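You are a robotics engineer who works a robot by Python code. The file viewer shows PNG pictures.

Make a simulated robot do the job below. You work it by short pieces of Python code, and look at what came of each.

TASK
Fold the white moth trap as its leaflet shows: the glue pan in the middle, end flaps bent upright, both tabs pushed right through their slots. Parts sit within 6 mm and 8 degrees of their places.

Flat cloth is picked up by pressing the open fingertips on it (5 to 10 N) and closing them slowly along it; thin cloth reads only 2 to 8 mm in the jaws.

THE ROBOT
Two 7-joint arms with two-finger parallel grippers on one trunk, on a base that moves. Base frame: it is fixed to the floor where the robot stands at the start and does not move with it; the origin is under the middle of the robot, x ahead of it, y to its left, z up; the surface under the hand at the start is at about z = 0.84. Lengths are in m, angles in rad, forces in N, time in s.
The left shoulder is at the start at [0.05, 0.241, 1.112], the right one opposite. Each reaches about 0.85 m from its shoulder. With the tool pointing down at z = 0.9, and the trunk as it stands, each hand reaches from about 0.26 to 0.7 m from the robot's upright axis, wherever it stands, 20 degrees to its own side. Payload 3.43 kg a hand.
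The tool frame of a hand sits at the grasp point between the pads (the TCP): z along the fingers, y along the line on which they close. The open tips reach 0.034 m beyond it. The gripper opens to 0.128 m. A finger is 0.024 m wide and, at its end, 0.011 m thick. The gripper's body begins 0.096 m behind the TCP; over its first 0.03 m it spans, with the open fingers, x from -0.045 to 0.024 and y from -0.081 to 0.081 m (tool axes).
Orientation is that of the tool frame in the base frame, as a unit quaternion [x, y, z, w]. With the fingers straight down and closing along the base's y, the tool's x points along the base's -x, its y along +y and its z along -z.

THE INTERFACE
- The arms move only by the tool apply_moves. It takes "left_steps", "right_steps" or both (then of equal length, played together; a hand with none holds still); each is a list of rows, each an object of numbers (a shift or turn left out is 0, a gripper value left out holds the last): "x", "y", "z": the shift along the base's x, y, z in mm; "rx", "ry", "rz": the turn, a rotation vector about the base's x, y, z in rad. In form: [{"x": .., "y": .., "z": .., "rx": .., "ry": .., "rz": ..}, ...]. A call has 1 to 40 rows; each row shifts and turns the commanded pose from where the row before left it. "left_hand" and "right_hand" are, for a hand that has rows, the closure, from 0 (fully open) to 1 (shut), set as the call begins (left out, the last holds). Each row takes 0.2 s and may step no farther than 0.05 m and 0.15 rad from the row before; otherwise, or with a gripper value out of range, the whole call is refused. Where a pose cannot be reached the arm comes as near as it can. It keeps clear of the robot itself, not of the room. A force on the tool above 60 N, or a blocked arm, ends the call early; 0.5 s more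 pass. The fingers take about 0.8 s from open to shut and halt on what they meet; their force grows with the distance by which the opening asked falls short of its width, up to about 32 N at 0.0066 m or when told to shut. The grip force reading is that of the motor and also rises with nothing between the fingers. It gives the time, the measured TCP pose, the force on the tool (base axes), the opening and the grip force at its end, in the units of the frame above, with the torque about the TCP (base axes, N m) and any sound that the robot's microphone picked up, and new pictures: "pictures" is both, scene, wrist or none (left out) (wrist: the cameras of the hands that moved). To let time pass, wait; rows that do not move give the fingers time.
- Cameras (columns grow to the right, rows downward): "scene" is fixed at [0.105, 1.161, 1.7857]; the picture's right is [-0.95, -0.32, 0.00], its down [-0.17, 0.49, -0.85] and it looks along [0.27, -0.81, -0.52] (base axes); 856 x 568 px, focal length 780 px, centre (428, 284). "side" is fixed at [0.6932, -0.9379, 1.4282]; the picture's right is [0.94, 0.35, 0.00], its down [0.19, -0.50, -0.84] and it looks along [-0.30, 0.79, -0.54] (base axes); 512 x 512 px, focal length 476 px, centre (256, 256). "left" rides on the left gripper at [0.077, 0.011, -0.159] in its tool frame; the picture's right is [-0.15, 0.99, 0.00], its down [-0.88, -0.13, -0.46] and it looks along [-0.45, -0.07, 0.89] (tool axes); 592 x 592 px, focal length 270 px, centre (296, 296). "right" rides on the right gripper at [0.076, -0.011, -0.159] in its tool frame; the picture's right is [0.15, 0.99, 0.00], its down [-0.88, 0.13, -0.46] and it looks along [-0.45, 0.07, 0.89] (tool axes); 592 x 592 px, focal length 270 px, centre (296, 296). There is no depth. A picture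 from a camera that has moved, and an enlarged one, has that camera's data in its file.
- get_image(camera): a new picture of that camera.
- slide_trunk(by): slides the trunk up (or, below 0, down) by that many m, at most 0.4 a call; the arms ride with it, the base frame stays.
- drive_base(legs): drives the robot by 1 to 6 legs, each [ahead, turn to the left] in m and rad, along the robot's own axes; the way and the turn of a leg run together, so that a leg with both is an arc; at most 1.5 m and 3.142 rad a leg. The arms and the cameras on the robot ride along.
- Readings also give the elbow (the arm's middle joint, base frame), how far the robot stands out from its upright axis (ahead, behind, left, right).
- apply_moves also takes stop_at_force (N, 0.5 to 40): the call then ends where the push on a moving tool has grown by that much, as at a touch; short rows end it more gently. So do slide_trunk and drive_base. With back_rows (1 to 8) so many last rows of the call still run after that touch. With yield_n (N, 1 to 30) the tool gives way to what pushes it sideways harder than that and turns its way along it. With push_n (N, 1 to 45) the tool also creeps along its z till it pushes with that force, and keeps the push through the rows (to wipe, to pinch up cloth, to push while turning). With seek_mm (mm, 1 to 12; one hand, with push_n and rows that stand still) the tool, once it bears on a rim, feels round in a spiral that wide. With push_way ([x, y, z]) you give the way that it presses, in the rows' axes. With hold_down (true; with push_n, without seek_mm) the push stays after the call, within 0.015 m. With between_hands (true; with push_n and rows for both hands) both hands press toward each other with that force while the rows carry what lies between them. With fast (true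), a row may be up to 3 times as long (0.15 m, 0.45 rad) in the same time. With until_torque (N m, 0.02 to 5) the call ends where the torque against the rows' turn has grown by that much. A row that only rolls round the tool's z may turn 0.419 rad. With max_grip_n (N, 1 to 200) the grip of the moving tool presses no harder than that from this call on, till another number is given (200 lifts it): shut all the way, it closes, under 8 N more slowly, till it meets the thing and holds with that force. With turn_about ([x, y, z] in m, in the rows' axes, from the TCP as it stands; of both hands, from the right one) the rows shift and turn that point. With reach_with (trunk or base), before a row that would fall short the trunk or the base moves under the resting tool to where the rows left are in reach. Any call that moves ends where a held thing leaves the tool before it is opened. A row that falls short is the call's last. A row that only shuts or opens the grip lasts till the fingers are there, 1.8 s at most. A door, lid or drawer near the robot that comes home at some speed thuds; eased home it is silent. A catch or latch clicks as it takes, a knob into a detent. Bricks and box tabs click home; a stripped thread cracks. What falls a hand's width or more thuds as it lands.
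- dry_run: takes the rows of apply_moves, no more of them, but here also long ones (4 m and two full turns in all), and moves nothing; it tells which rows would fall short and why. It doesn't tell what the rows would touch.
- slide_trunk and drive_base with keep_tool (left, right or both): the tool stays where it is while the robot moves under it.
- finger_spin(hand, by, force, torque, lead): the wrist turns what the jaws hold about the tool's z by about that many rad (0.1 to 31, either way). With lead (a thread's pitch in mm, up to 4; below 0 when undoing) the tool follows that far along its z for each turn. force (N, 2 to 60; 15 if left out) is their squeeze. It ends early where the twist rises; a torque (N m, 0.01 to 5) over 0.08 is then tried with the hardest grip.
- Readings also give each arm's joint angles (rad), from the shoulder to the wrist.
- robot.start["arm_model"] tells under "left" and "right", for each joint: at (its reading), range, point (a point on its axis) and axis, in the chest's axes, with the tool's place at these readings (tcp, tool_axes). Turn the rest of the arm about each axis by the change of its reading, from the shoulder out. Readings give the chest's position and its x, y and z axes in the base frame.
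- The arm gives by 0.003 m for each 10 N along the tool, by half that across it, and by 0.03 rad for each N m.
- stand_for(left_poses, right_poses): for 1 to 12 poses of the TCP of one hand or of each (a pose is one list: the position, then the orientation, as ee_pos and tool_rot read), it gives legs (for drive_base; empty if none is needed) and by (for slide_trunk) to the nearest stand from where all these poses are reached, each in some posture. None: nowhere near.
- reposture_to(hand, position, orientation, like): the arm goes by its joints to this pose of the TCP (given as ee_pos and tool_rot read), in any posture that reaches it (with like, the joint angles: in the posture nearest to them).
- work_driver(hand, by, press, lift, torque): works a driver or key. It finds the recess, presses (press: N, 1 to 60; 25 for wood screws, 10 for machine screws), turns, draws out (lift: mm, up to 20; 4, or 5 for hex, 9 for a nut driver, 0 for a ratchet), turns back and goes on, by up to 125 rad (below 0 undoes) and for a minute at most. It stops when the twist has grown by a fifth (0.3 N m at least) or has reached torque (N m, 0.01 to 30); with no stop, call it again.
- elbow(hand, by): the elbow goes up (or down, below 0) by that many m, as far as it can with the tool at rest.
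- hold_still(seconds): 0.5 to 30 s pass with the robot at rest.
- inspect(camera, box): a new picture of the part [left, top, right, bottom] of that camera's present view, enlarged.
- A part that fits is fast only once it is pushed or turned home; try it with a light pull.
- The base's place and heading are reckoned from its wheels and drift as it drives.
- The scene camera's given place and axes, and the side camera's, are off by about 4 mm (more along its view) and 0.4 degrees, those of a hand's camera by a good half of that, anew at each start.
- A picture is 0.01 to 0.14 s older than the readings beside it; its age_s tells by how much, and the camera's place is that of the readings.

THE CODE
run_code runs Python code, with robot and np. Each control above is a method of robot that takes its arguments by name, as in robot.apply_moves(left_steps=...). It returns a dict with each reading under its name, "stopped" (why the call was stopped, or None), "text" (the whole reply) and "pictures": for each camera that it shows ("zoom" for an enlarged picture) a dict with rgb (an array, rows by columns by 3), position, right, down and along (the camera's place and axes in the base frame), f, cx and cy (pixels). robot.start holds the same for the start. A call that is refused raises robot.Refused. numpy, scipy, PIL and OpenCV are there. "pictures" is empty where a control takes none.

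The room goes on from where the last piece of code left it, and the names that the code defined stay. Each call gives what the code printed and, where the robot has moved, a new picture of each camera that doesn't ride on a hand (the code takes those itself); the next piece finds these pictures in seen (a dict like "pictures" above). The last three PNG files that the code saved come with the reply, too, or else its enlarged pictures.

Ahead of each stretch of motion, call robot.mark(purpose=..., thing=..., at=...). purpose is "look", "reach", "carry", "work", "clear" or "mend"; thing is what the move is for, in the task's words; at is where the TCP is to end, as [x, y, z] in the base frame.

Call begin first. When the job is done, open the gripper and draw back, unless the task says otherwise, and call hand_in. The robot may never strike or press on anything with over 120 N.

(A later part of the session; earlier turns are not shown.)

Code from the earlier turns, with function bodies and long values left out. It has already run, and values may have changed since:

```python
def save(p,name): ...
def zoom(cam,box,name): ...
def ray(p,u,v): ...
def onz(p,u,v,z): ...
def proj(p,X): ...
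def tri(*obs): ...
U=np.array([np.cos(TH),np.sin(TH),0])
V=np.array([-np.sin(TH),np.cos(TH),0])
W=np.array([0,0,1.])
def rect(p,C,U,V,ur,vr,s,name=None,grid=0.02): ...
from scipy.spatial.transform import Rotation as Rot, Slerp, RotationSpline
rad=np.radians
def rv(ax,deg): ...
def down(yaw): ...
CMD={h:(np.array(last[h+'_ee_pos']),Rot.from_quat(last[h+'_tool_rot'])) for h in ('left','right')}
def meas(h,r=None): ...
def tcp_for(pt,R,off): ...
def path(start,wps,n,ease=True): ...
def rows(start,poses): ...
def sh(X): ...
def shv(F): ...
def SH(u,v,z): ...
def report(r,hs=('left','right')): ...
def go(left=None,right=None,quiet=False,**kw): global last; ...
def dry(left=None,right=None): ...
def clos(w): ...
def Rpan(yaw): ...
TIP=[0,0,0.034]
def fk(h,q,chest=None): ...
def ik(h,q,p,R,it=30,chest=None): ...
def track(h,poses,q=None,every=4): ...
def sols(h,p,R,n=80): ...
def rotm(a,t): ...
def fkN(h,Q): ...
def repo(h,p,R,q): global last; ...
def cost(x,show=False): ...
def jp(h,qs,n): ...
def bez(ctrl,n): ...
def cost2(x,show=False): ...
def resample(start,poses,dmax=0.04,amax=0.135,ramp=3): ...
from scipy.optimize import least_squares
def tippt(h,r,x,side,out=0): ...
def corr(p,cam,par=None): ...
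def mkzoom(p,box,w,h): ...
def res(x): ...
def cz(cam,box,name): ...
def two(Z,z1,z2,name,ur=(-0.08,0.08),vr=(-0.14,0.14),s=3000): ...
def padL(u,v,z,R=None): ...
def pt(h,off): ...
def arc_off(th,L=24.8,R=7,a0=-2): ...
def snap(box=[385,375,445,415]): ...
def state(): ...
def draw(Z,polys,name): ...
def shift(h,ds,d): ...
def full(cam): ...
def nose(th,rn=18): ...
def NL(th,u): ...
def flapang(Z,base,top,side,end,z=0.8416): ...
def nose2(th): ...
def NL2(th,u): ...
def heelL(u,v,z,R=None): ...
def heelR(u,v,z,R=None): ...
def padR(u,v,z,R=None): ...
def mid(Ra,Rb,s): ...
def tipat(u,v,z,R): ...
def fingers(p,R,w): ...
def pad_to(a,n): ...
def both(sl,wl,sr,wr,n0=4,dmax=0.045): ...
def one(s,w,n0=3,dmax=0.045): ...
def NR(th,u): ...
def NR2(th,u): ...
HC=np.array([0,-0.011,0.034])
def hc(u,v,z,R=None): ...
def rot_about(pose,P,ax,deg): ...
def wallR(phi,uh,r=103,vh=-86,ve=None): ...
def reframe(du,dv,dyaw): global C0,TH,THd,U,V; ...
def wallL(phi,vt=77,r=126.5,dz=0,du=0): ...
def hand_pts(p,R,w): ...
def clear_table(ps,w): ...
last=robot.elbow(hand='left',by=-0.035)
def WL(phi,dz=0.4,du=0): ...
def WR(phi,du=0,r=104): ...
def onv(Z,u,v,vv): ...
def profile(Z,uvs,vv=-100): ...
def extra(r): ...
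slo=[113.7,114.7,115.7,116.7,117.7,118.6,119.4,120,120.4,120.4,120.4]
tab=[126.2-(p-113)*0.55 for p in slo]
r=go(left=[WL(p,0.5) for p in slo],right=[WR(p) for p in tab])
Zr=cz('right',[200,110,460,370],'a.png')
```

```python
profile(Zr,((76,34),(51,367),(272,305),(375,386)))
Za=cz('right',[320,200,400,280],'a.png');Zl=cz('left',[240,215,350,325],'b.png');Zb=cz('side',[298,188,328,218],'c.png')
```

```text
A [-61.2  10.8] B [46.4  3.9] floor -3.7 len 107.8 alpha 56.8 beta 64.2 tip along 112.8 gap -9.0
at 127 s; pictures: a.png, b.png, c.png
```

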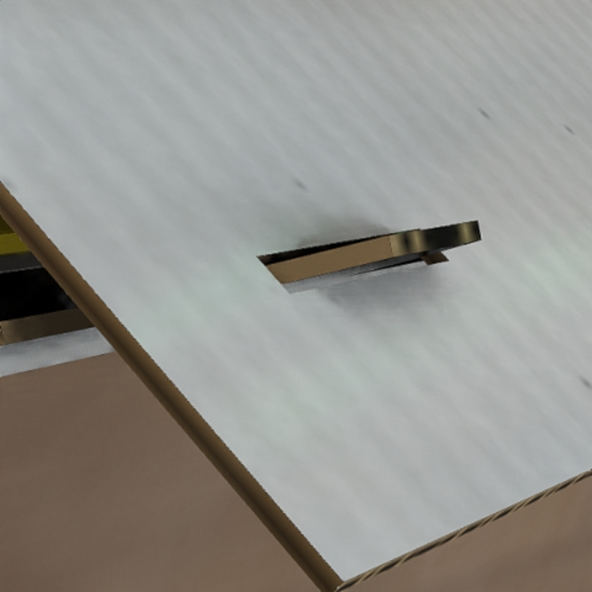

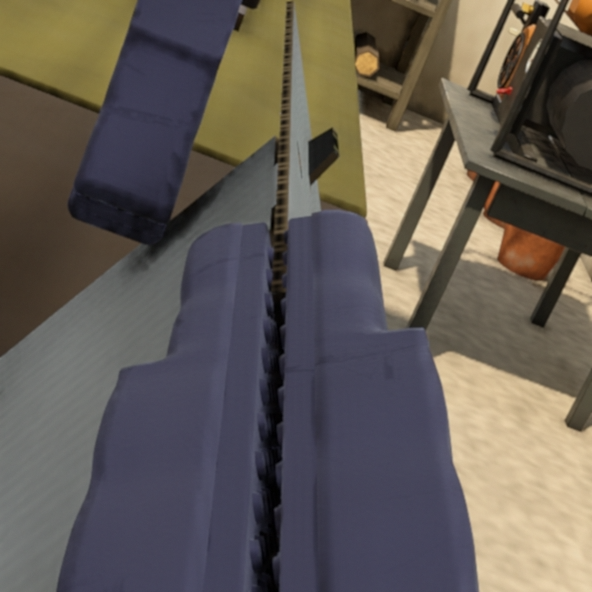

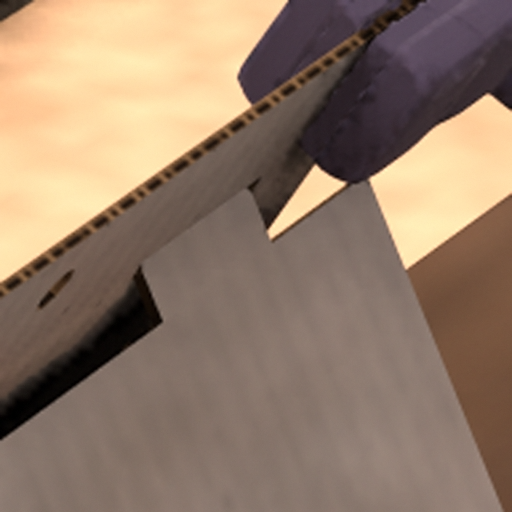

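```python
PD=0.30*U-0.954*W
for k in range(3):
    r=go(left=shift('left',[0.8,1.6,2,2,2],PD),quiet=True);F=shv(r['left_mean force']);print(pt('left',TIP),F,shv(r['left_ft_torque']),shv(r['right_mean force']),r.get('heard'),r['stopped'])
    if pt('left',TIP)[2]<114.5 or r['stopped']:break
Zr=cz('right',[200,110,460,370],'a.png');Zl=cz('left',[240,215,350,325],'b.png');Zs=cz('side',[275,178,335,238],'c.png')
```

```text
[  9.1  76.5 116.3] [-4.66  0.62 12.51] [-0.02 -0.2  -0.4 ] [ 1.81 -1.19  0.25] None None
[  9.1  75.4 115.7] [-5.04  1.74 13.01] [-0.03 -0.2  -0.37] [ 1.29 -1.24  0.43] click, click None
[  8.9  75.5 115.2] [-5.11  0.54 14.31] [-0.02 -0.24 -0.39] [ 1.41 -0.5   0.33] None None
at 131 s; pictures: scene, side, a.png, b.png, c.png
```

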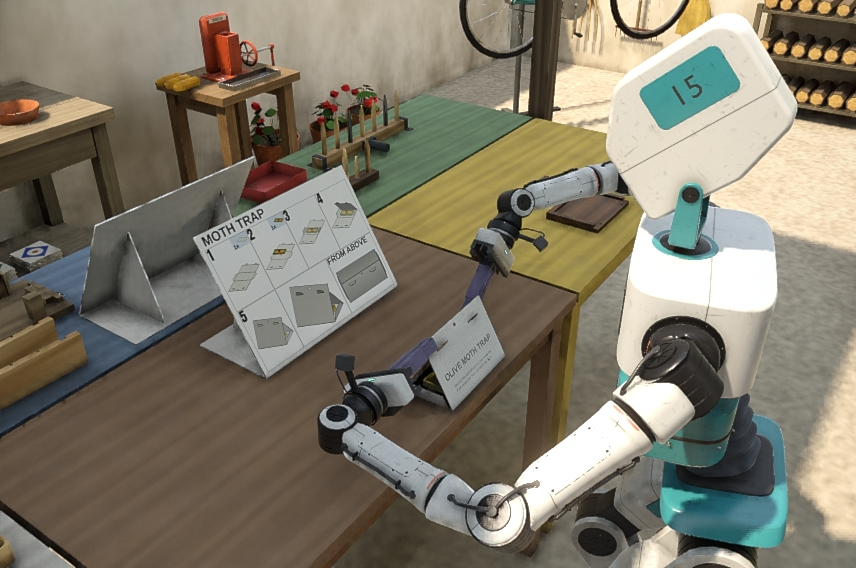

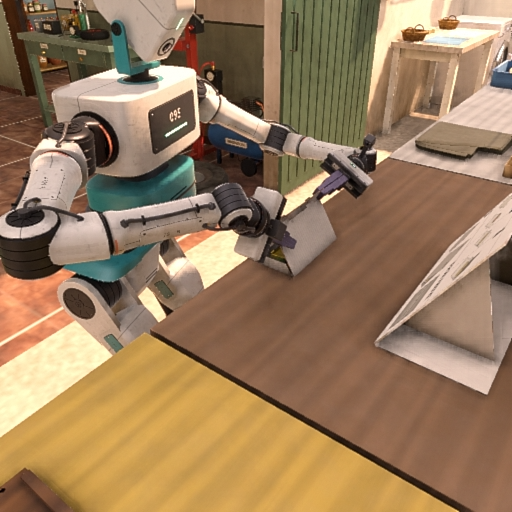

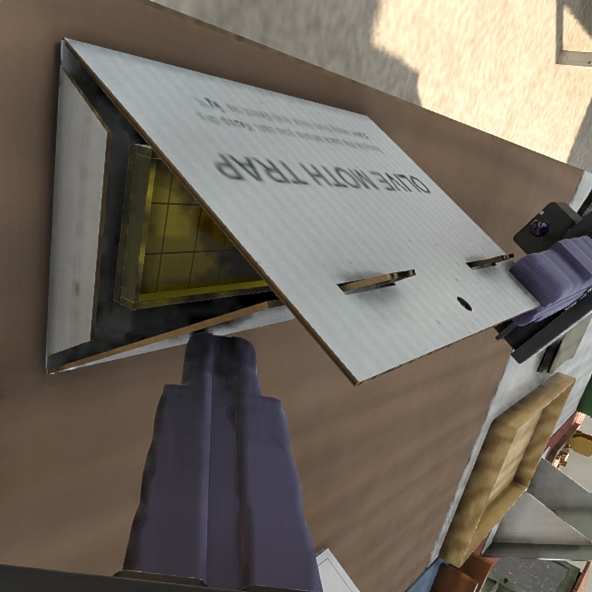

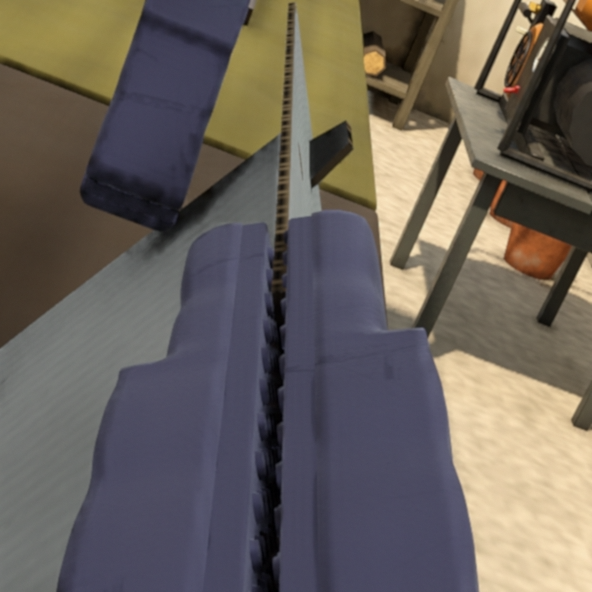

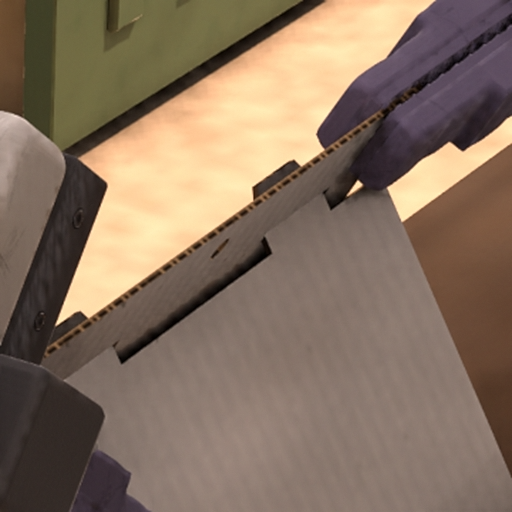

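```python
for k in range(4):
    r=go(left=shift('left',[0.8,1.6,2,2,2],PD),quiet=True);F=shv(r['left_mean force']);print(pt('left',TIP),F,shv(r['left_ft_torque']),shv(r['right_mean force']),r.get('heard'),r['stopped'])
    if np.linalg.norm(F)>18 or r['stopped']:break
Zr=cz('right',[200,110,460,370],'a.png');Zl=cz('left',[240,215,350,325],'b.png');Zs=cz('side',[275,178,335,238],'c.png')
```

```text
[  9.3  76.2 113.8] [-7.38  1.33 18.33] [-0.02 -0.27 -0.37] [ 2.35 -0.3  -0.22] None None
at 132 s; pictures: scene, side, a.png, b.png, c.png
```

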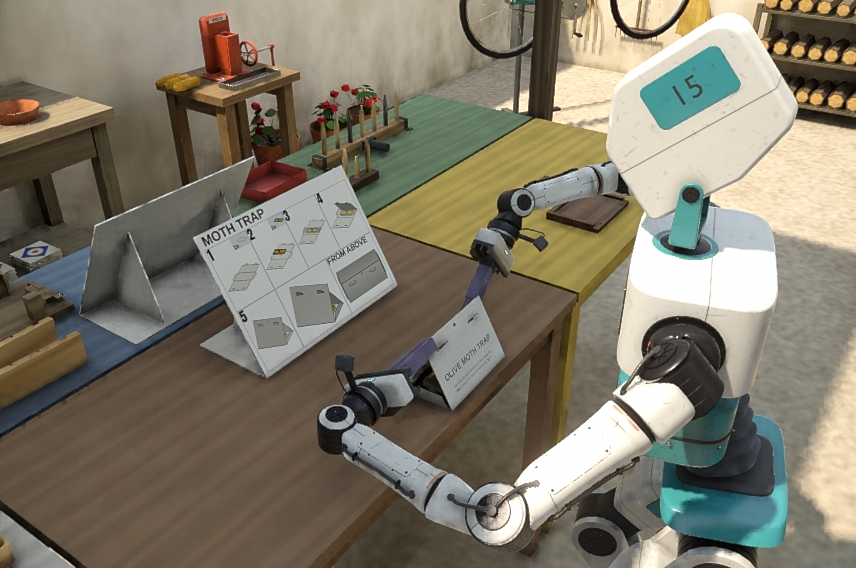

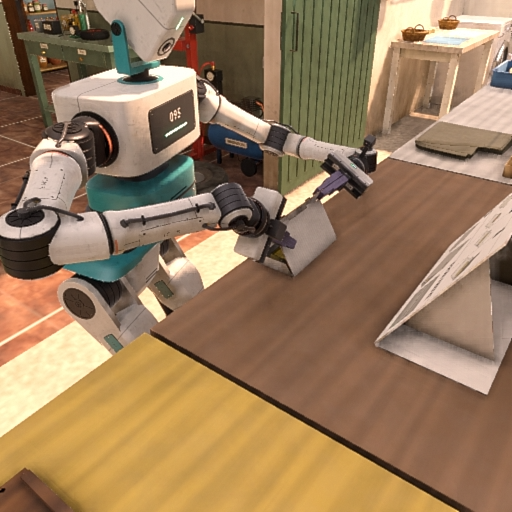

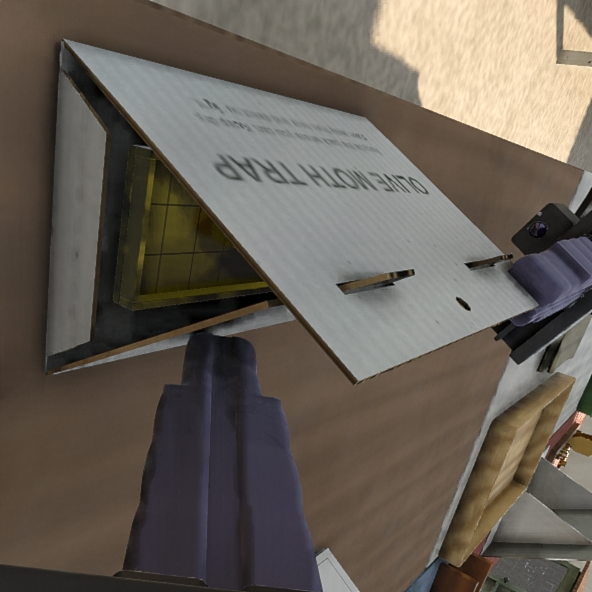

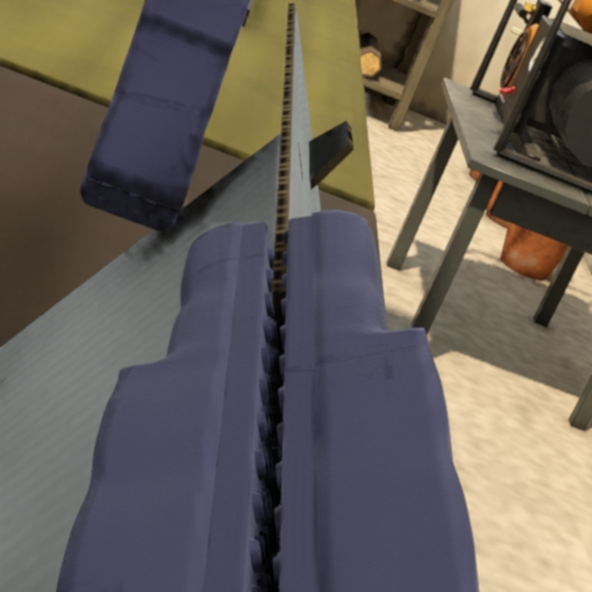

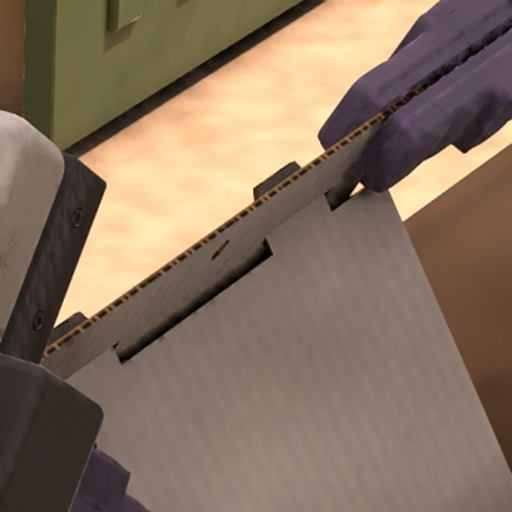

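```python
profile(Zr,((65,41),(49,373),(268,303),(355,383)))
Za=cz('right',[290,200,400,310],'a.png')
Zt=cz('side',[298,188,328,218],'c.png')
LB=np.array([0.666,-0.276,0.843]);la=np.array([0.287,0.958,0]);lu=np.array([0.958*0.5,-0.287*0.5,0.866])
Zf=cz('scene',[280,240,400,335],'b.png');rect(Zf,LB,-la,lu,(-0.3,0.0),(0.0,0.15),3600,'b.png',None);
```

```text
A [-59.2   5.7] B [49.3  2.7] floor -1.6 len 108.5 alpha 57.4 beta 62.4 tip along 113.6 gap -11.9
at 132 s; pictures: a.png, c.png, b.png
```

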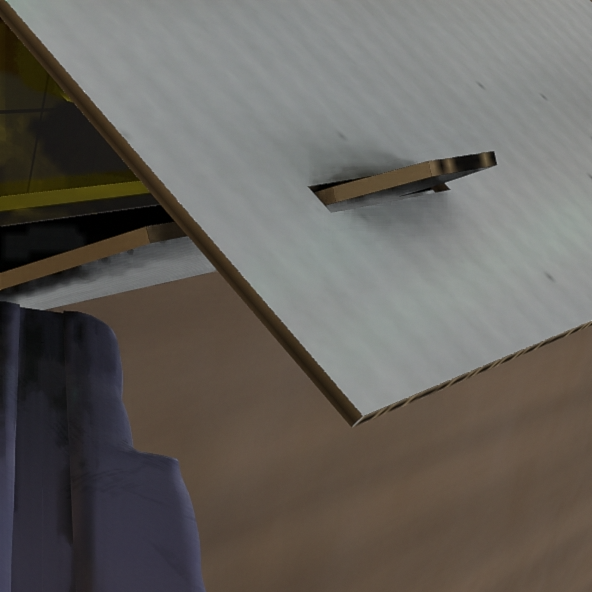

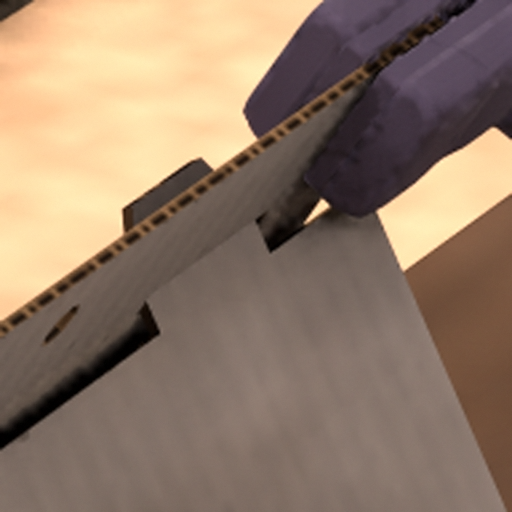

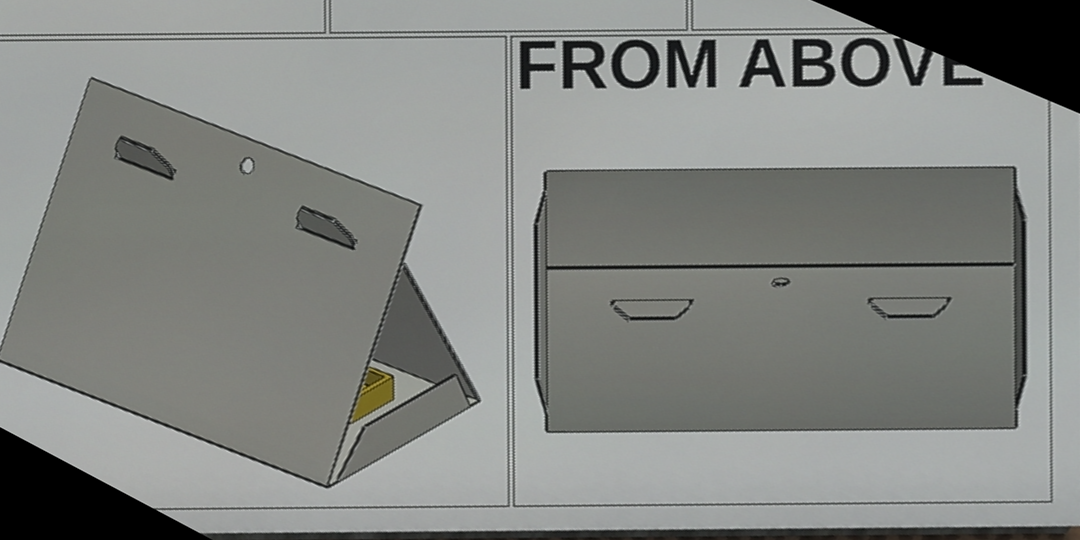

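```python
r=go(left=shift('left',[0.8,1.6,2.4,2.8,2.8,2.8,2.8],PD),right=[WR(p) for p in (121.8,121.4,121,120.8,120.8,120.8,120.8)],quiet=True);F=shv(r['left_mean force']);print(pt('left',TIP),F,shv(r['left_ft_torque']),shv(r['right_mean force']),r.get('heard'),r['stopped'])
Zr=cz('right',[200,110,460,370],'a.png');Zl=cz('left',[240,215,350,325],'b.png');Zs=cz('side',[275,178,335,238],'c.png')
```

```text
[ 10.7  76.2 113.2] [-5.64  1.88 20.9 ] [-0.06 -0.22 -0.36] [ 1.31 -0.94 -0.01] None None
at 133 s; pictures: scene, side, a.png, b.png, c.png
```

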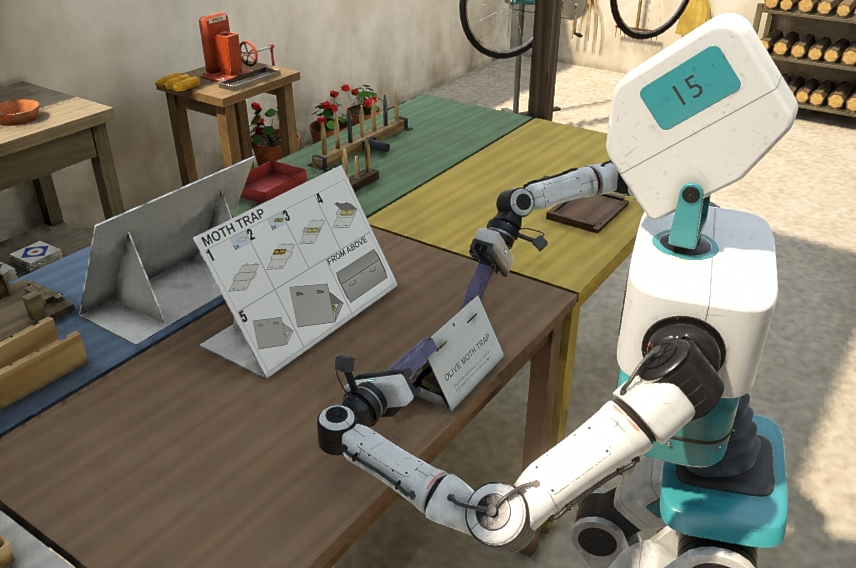

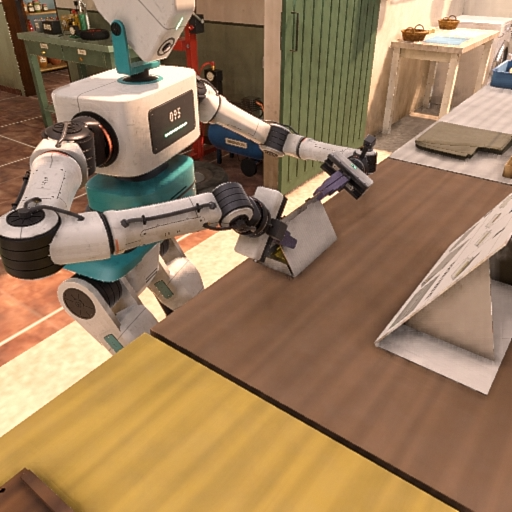

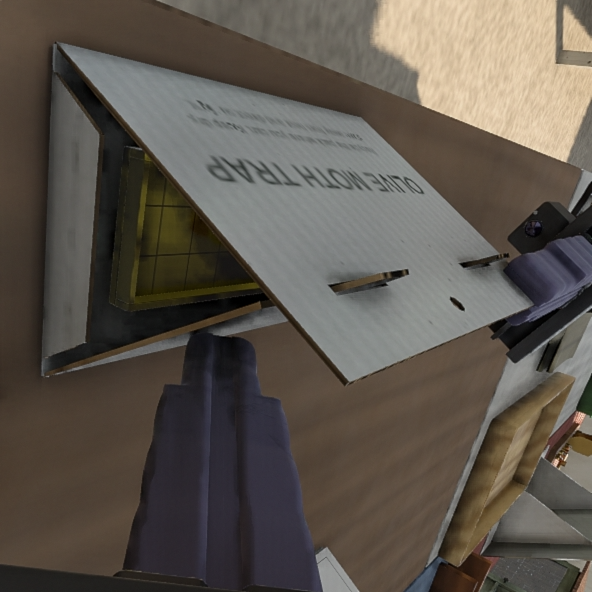

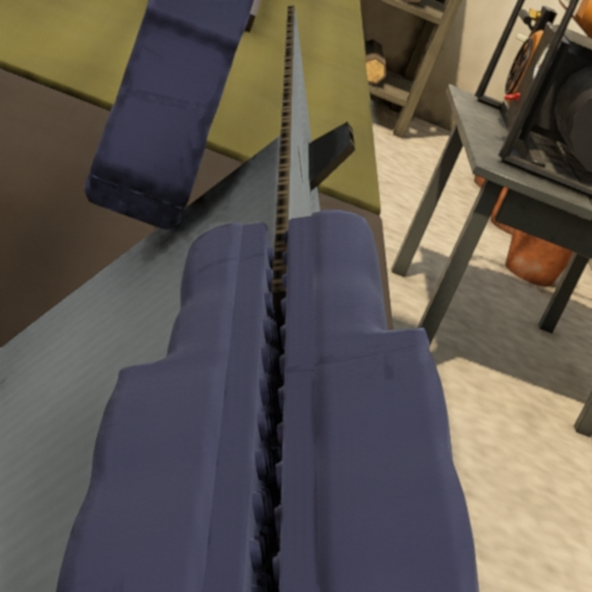

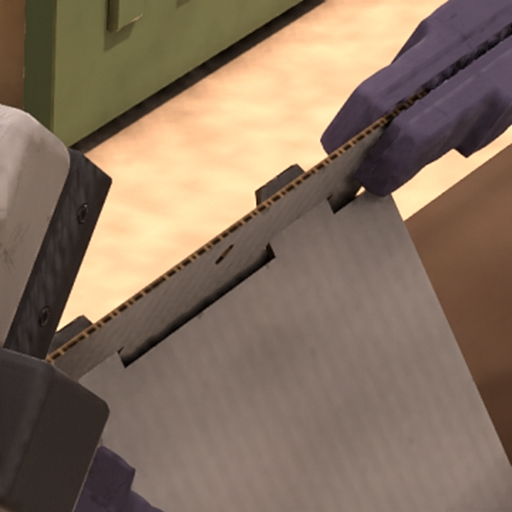

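```python
FH=SH(55,0,0);L2=CMD['left']
ps=[rot_about((L2[0]+PD*d/1000,L2[1]),FH,V,a) for d,a in ((0.3,0.4),(0.7,0.8),(1.1,1.2),(1.5,1.5),(1.5,1.5),(1.5,1.5),(1.5,1.5))]
r=go(left=ps,right=[WR(p) for p in (120.4,120,119.6,119.2,119.2,119.2,119.2)],quiet=True);F=shv(r['left_mean force']);print(pt('left',TIP),F,shv(r['left_ft_torque']),shv(r['right_mean force']),r.get('heard'),r['stopped'])
Zr=cz('right',[200,110,460,370],'a.png');Zl=cz('left',[240,215,350,325],'b.png');Zs=cz('side',[275,178,335,238],'c.png')
```

```text
[ 12.1  75.1 112.2] [-6.99  1.09 20.33] [-0.02 -0.32 -0.31] [1.39 0.89 0.32] None None
at 135 s; pictures: scene, side, a.png, b.png, c.png
```

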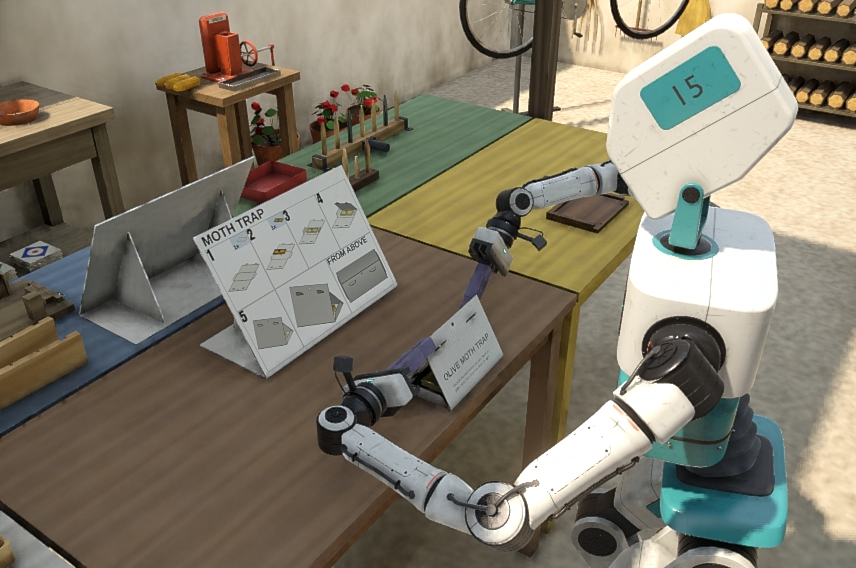

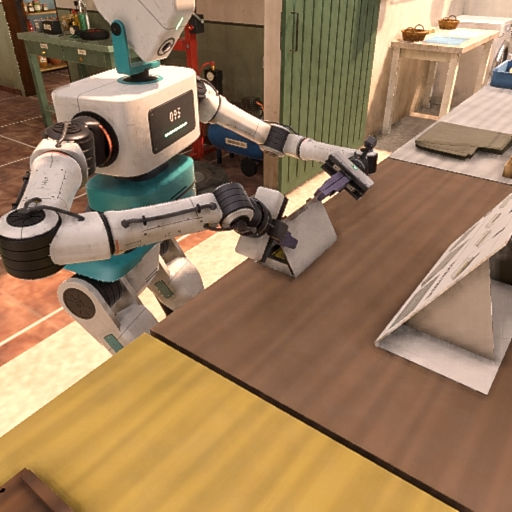

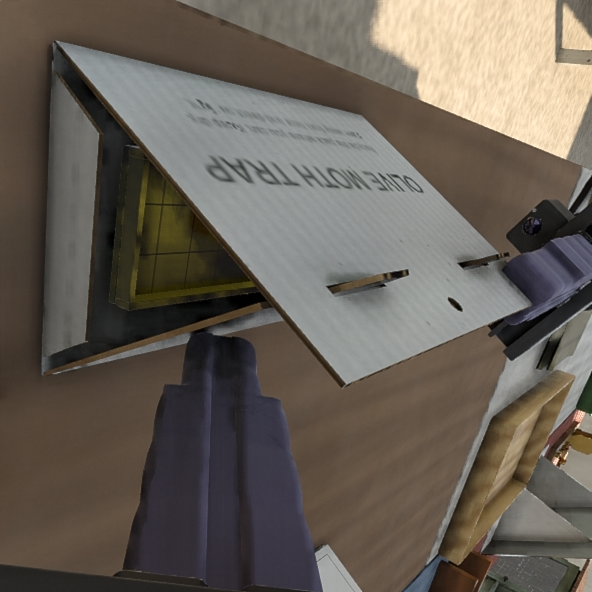

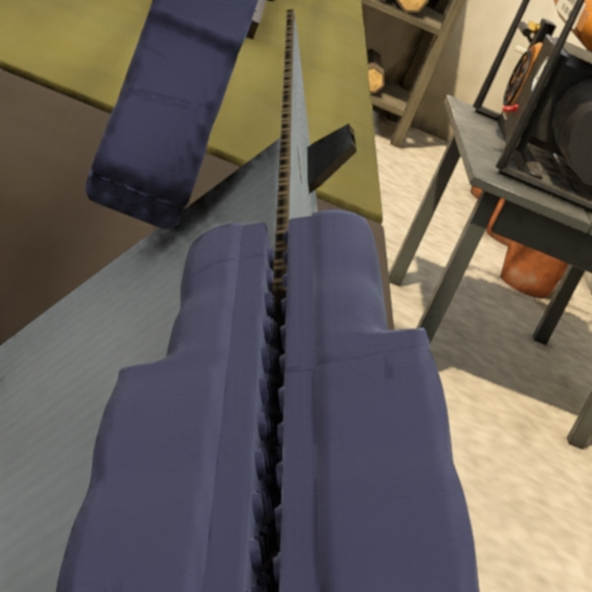

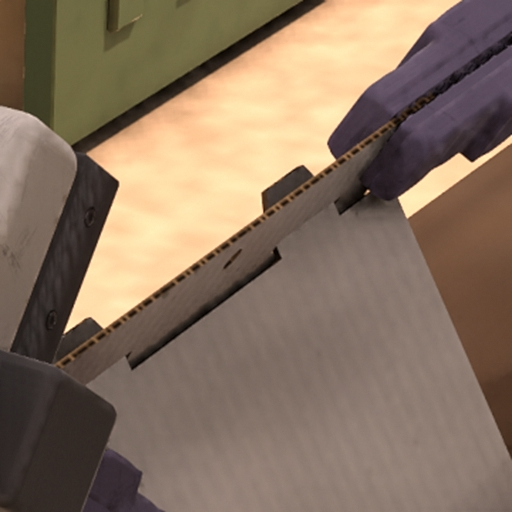

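```python
L2=CMD['left']
ps=[rot_about((L2[0]+PD*d/1000,L2[1]),FH,V,a) for d,a in ((0.6,0.2),(1.3,0.4),(2,0.6),(2.7,0.8),(2.7,0.8),(2.7,0.8),(2.7,0.8))]
r=go(left=ps,right=[WR(p) for p in (119,118.8,118.6,118.4,118.4,118.4,118.4)],quiet=True);F=shv(r['left_mean force']);print(pt('left',TIP),F,shv(r['left_ft_torque']),shv(r['right_mean force']),r.get('heard'),r['stopped'])
Zr=cz('right',[200,110,460,370],'a.png');Zl=cz('left',[240,215,350,325],'b.png');Zs=cz('side',[275,178,335,238],'c.png')
```

```text
[ 15.3  76.7 111.4] [-5.46  0.29 21.92] [-0.19 -0.33 -0.35] [ 1.63 -0.53  0.53] None None
at 136 s; pictures: scene, side, a.png, b.png, c.png
```

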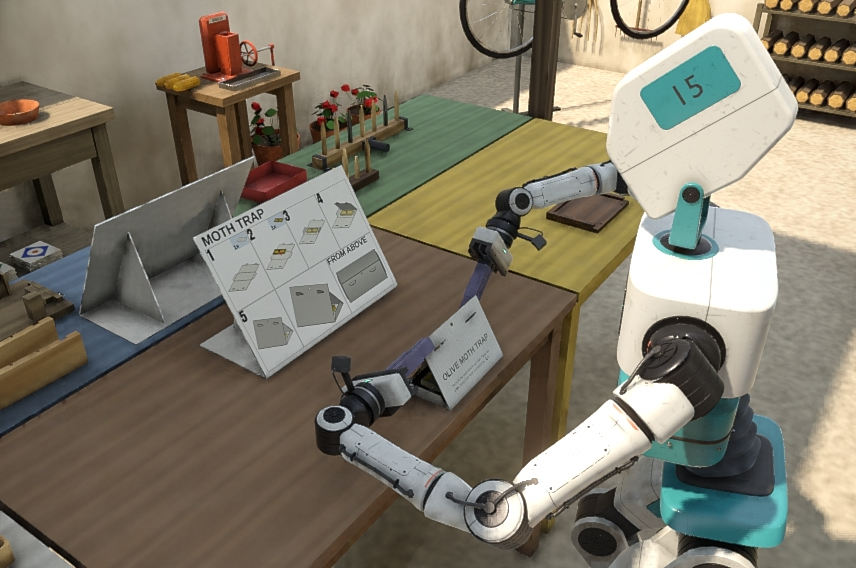

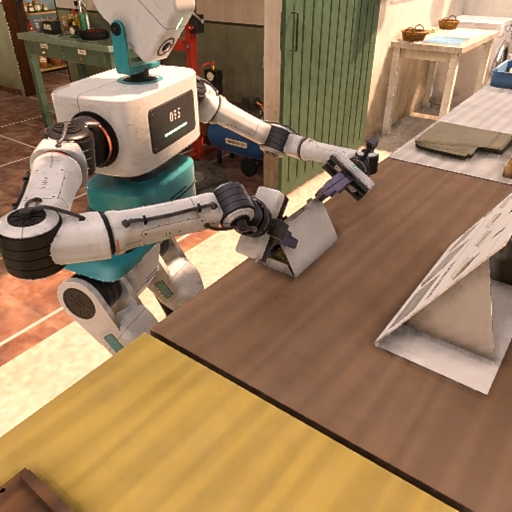

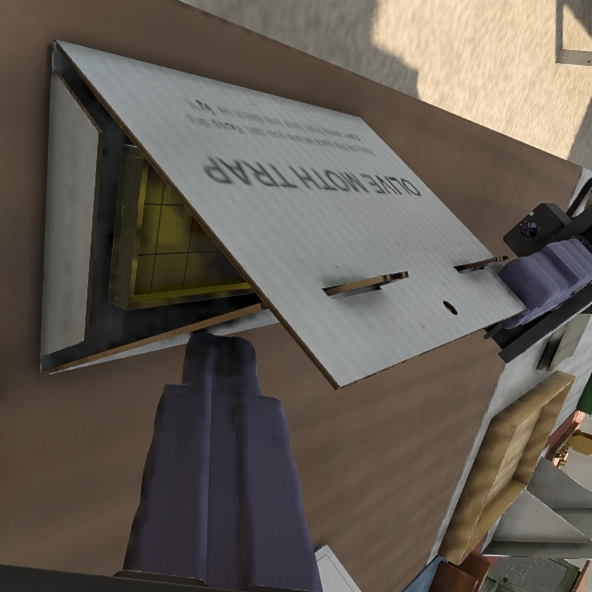

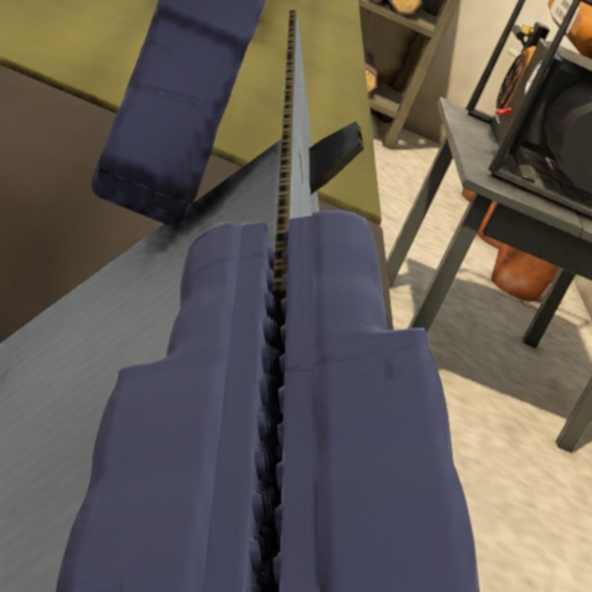

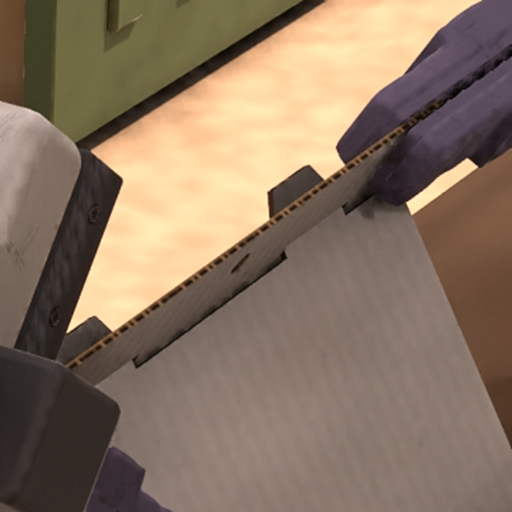

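```python
report(last)
tgtL=WL(120.2,0.8,5.5)
robot.mark(purpose='clear',thing='moth trap',at=hc(70,-112,62)[0].tolist())
pL=path(CMD['left'],[tgtL],7);pR=[CMD['right']]*3+path(CMD['right'],[hc(47,-92,62)],4)
r=go(left=pad_to(pL,9),right=pad_to(pR,9));print(shv(r['left_mean force']))
Zr=cz('right',[200,100,460,360],'a.png');Zl=cz('left',[240,215,350,325],'b.png');Zs=cz('side',[245,175,355,285],'c.png')
```

```text
t 136.1 stopped: None {}
  left tcp [0.4848 0.0958 0.9518] tip(sheet) [ 15.3  76.7 111.4] meas-cmd [-2.66 -0.35 12.46] rot [-1.08 -1.36 -0.67] F [-5.13  0.84 22.2 ] T [-0.19 -0.33 -0.35] w 0.0017 g 31.6
  right tcp [ 0.4525 -0.1211  0.9315] tip(sheet) [ 34.5 -81.8  68.6] meas-cmd [-1.95 -0.37  2.44] rot [-0.03 -0.32 -0.11] F [ 0.61 -2.12  0.  ] T [-0.01 -0.08 -0.04] w 0.0 g 24.5
t 138.0 stopped: None {}
  left tcp [0.4846 0.0966 0.9527] tip(sheet) [ 15.3  77.4 112.2] meas-cmd [0.33 0.38 0.1 ] rot [-0.91  0.4   0.02] F [-0.47 -1.04  0.5 ] T [-0.37 -0.13  0.12] w 0.0014 g 32.0
  right tcp [ 0.4634 -0.1263  0.9347] tip(sheet) [ 46.2 -84.3  71.9] meas-cmd [-0.86  0.58  1.42] rot [ 0.03  0.05 -0.07] F [ 0.01 -0.92  0.7 ] T [0.03 0.02 0.  ] w 0.0 g 25.3
[ 0.34 -0.01  1.35]
at 138 s; pictures: scene, side, a.png, b.png, c.png
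```

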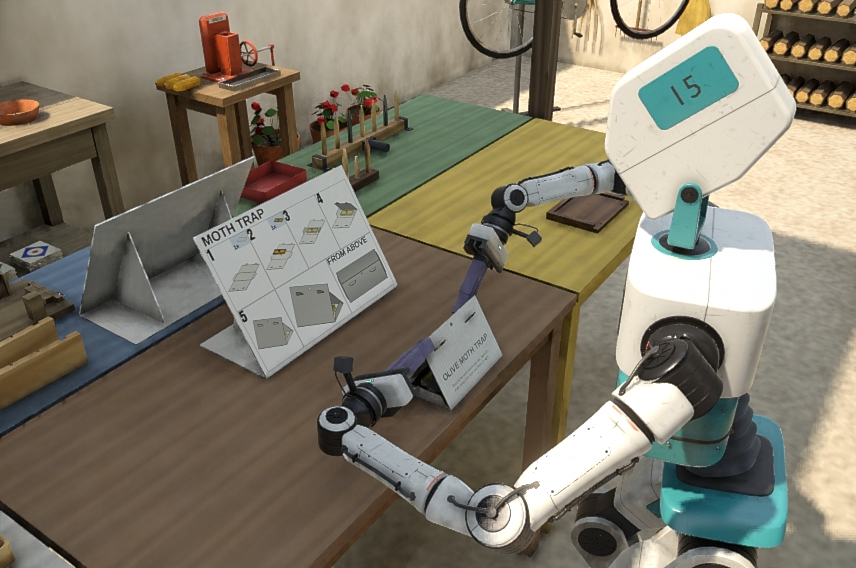

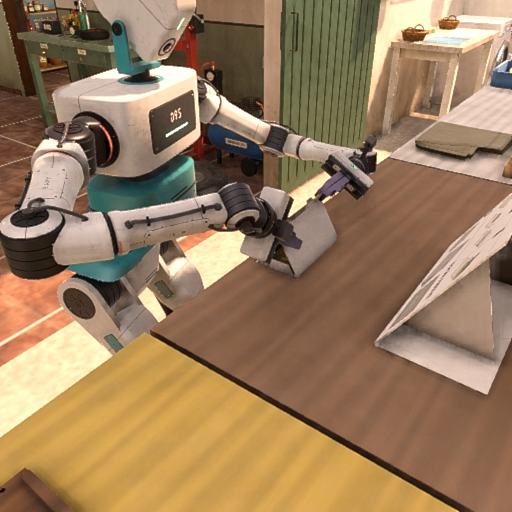

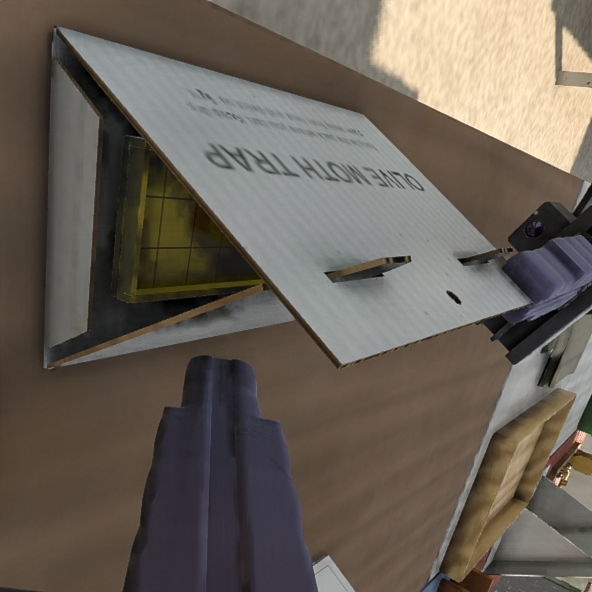

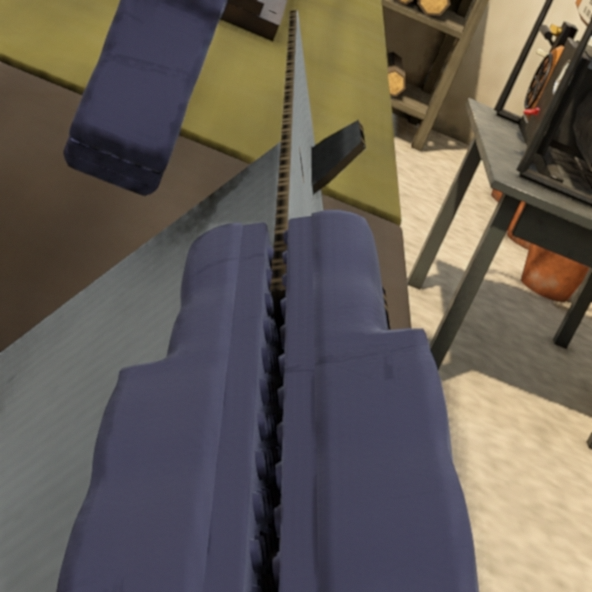

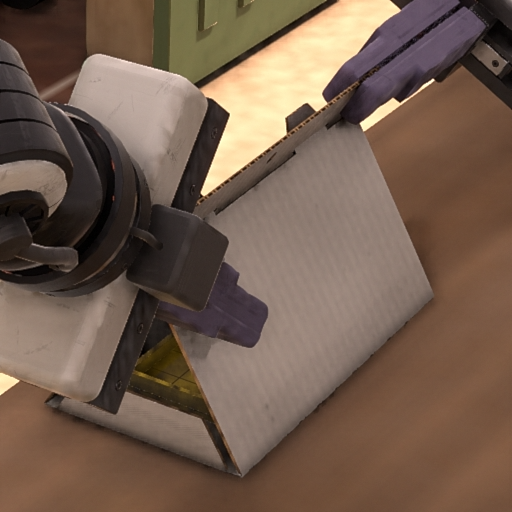

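```python
Zr=cz('right',[180,105,340,265],'a.png')
Zf=cz('scene',[325,243,395,305],'b.png');rect(Zf,LB,-la,lu,(-0.16,-0.005),(0.02,0.115),7500,'b.png',None)
Zs=cz('side',[250,235,305,290],'c.png')
```

```text
at 138 s; pictures: a.png, b.png, c.png
```

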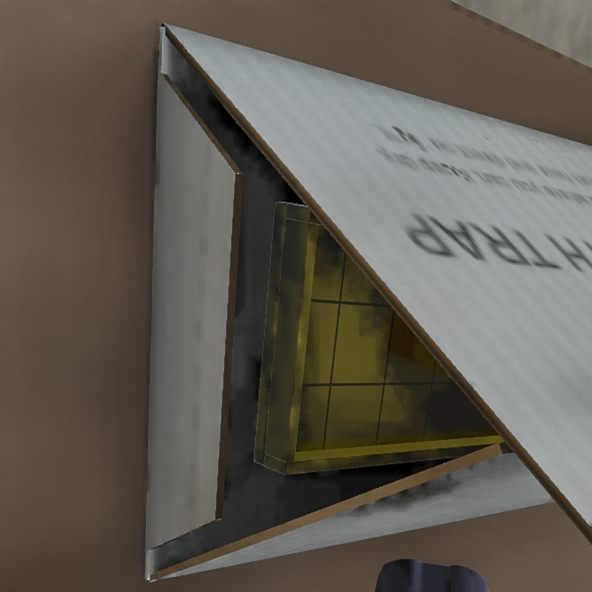

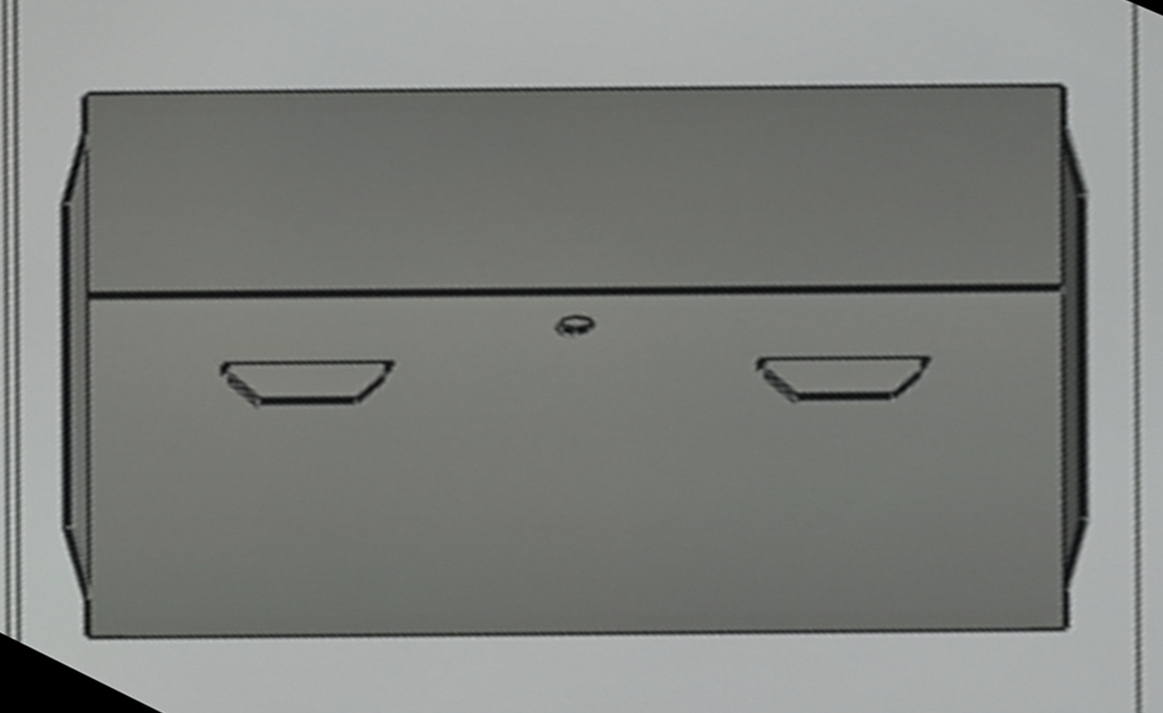

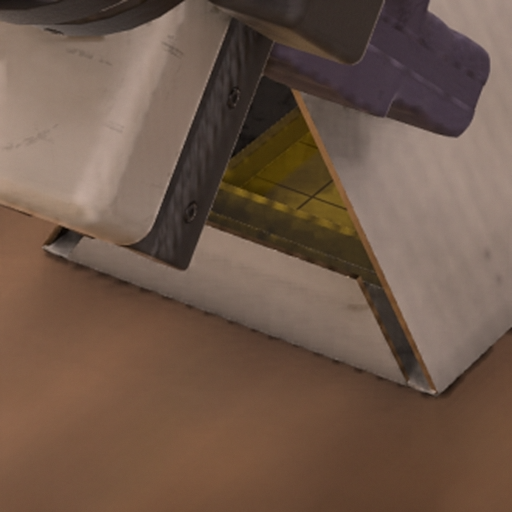

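```python
print(flapang(Zr,(163,73),(238,173),-1,-1),flapang(Zr,(149,549),(219,519),-1,1),flapang(Zs,(406,384),(360,278),-1,1))
a=sh(tri((Zr,219,519),(Zs,360,278))[0]);b=sh(tri((Zr,149,549),(Zs,406,384))[0]);print(a,b,np.degrees(np.arctan2(a[2]-b[2],b[1]-a[1])))
print('pan',sh(onz(Zr,275,202,0.8416)),sh(onz(Zr,254,461,0.8416)),'floor',sh(onz(Zr,163,25,0.841)),sh(onz(Zr,148,579,0.841)))
def fit_end(obs,side):
    def model(x):
        R=Rot.from_rotvec(x[3:6]);th,al,be=rad(x[6:9])
        P={'A':(-55,100*side,0),'B':(55,100*side,0),'fn':(-33.3,side*(100+24.6*np.cos(th)),24.6*np.sin(th)),'ff':(33.3,side*(100+24.6*np.cos(th)),24.6*np.sin(th)),
           'T':(55-107.7*np.cos(al),100*side,107.7*np.sin(al)),'S':(-55+138*np.cos(be),100*side,138*np.sin(be)),'A2':(-55,-100*side,0),'B2':(55,-100*side,0),'H':(-55+126.5*np.cos(be)-.7,0,126.5*np.sin(be)+.4)}
        return {k:SH(*(R.apply(v)+x[:3])) for k,v in P.items()}
    def f(x):
        M=model(x);return np.r_[np.concatenate([(proj(Z,M[k])-uv)/Z['f']*np.linalg.norm(M[k]-Z['position'])*1000 for Z,k,uv in obs]),(x[7:9]-60)*0.05]
    o=least_squares(f,np.r_[np.zeros(6),88,60,60]);print(o.x[:3],np.degrees(o.x[3:6]),'flap/alpha/beta',o.x[6:],'rms',np.sqrt(np.mean(o.fun**2)))
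Zw=cz('right',[200,100,460,360],'a.png')
fit_end([(Zr,'A',(164,26)),(Zr,'B',(149,578)),(Zr,'fn',(238.5,173)),(Zr,'ff',(219.5,519)),(Zr,'T',(499,448)),(Zw,'S',(339,366)),(Zw,'A2',(364,113)),(Zw,'H',(454,297))],-1)
```

```text
(np.float64(87.0), np.float64(1.4), array([-46.3, -98. ,   0.6])) (np.float64(88.5), np.float64(0.9), array([ 48.8, -98.6,   0.6])) (np.float64(92.0), np.float64(4.1), array([  51.8, -101.3,    0.6]))
[ 35.7 -96.1  21.4] [ 49.8 -97.   -2.2] 92.18395022767633
pan [-27.  -67.2   0.6] [ 30.7 -68.1   0.6] floor [-54.  -97.8   0. ] [ 56.5 -98.3   0. ]
[0.8269 2.4315 0.9393] [0.7003 0.4378 0.2617] flap/alpha/beta [88.781  59.2628 60.5732] rms 0.1728741918402475
at 138 s; pictures: a.png
```

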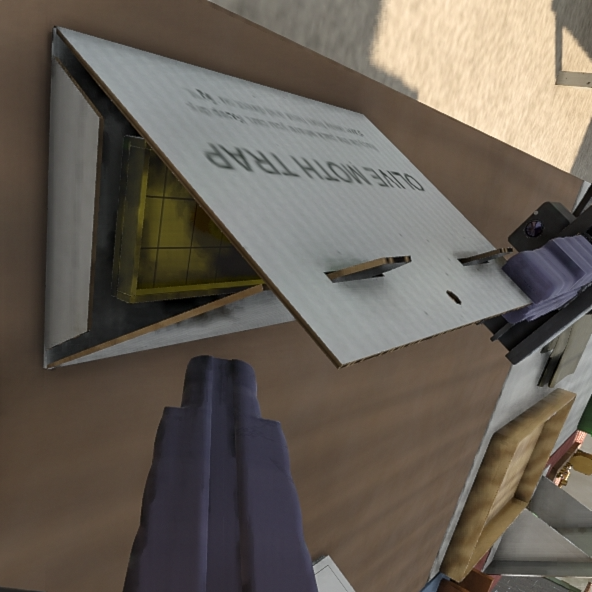

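```python
HF=-98.3;UF=1.5
def hook(th,s=14,lift=0):
    a=rad(th);tv,tz=HF-24.6*np.cos(a)+0.8*np.sin(a),24.6*np.sin(a)+0.8*np.cos(a)
    return hc(UF,tv+s*0.766+lift*0.643,tz-s*0.643+lift*0.766)
CMD['right']=(CMD['right'][0]+[0,0,0.001],CMD['right'][1])
robot.mark(purpose='reach',thing='right end flap',at=hook(89)[0].tolist())
ps=path(CMD['right'],[hc(44,-120,60),hc(8,-122,52),hook(89,-5,5),hook(89,14,4)],14)
print(np.array([sh(p+R.apply(HC)) for p,R in ps]))
r=go(right=ps);print(pt('right',HC))
Zr=cz('right',[200,150,420,370],'a.png');Zs=cz('side',[240,225,310,295],'c.png')
```

```text
[[  47.7  -96.4   62.8]
 [  48.3 -103.6   62.4]
 [  47.9 -112.2   61.6]
 [  45.5 -119.    60.5]
 [  38.9 -120.9   59. ]
 [  25.1 -122.7   57. ]
 [  11.6 -123.2   54.2]
 [   7.3 -120.2   50.2]
 [   5.  -112.1   43.2]
 [   2.6 -103.    35.6]
 [   1.1  -96.1   29.4]
 [   0.9  -90.8   24.5]
 [   1.3  -86.9   20.9]
 [   1.5  -84.6   18.7]]
t 141.2 stopped: None {}
  left tcp [0.4845 0.0965 0.9529] tip(sheet) [ 15.3  77.3 112.4] meas-cmd [0.26 0.26 0.3 ] rot [-0.87  0.29  0.12] F [-0.33  0.54  1.5 ] T [-0.34 -0.13  0.03] w 0.0014 g 32.0
  right tcp [ 0.4212 -0.1085  0.8924] tip(sheet) [  1.  -76.8  29.6] meas-cmd [-0.53  0.8   2.45] rot [ 0.03  0.05 -0.07] F [-0.56 -0.24 -0.1 ] T [-0.01 -0.    0.  ] w 0.0 g 25.3
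[  1.  -83.8  21.1]
at 141 s; pictures: scene, side, a.png, c.png
```

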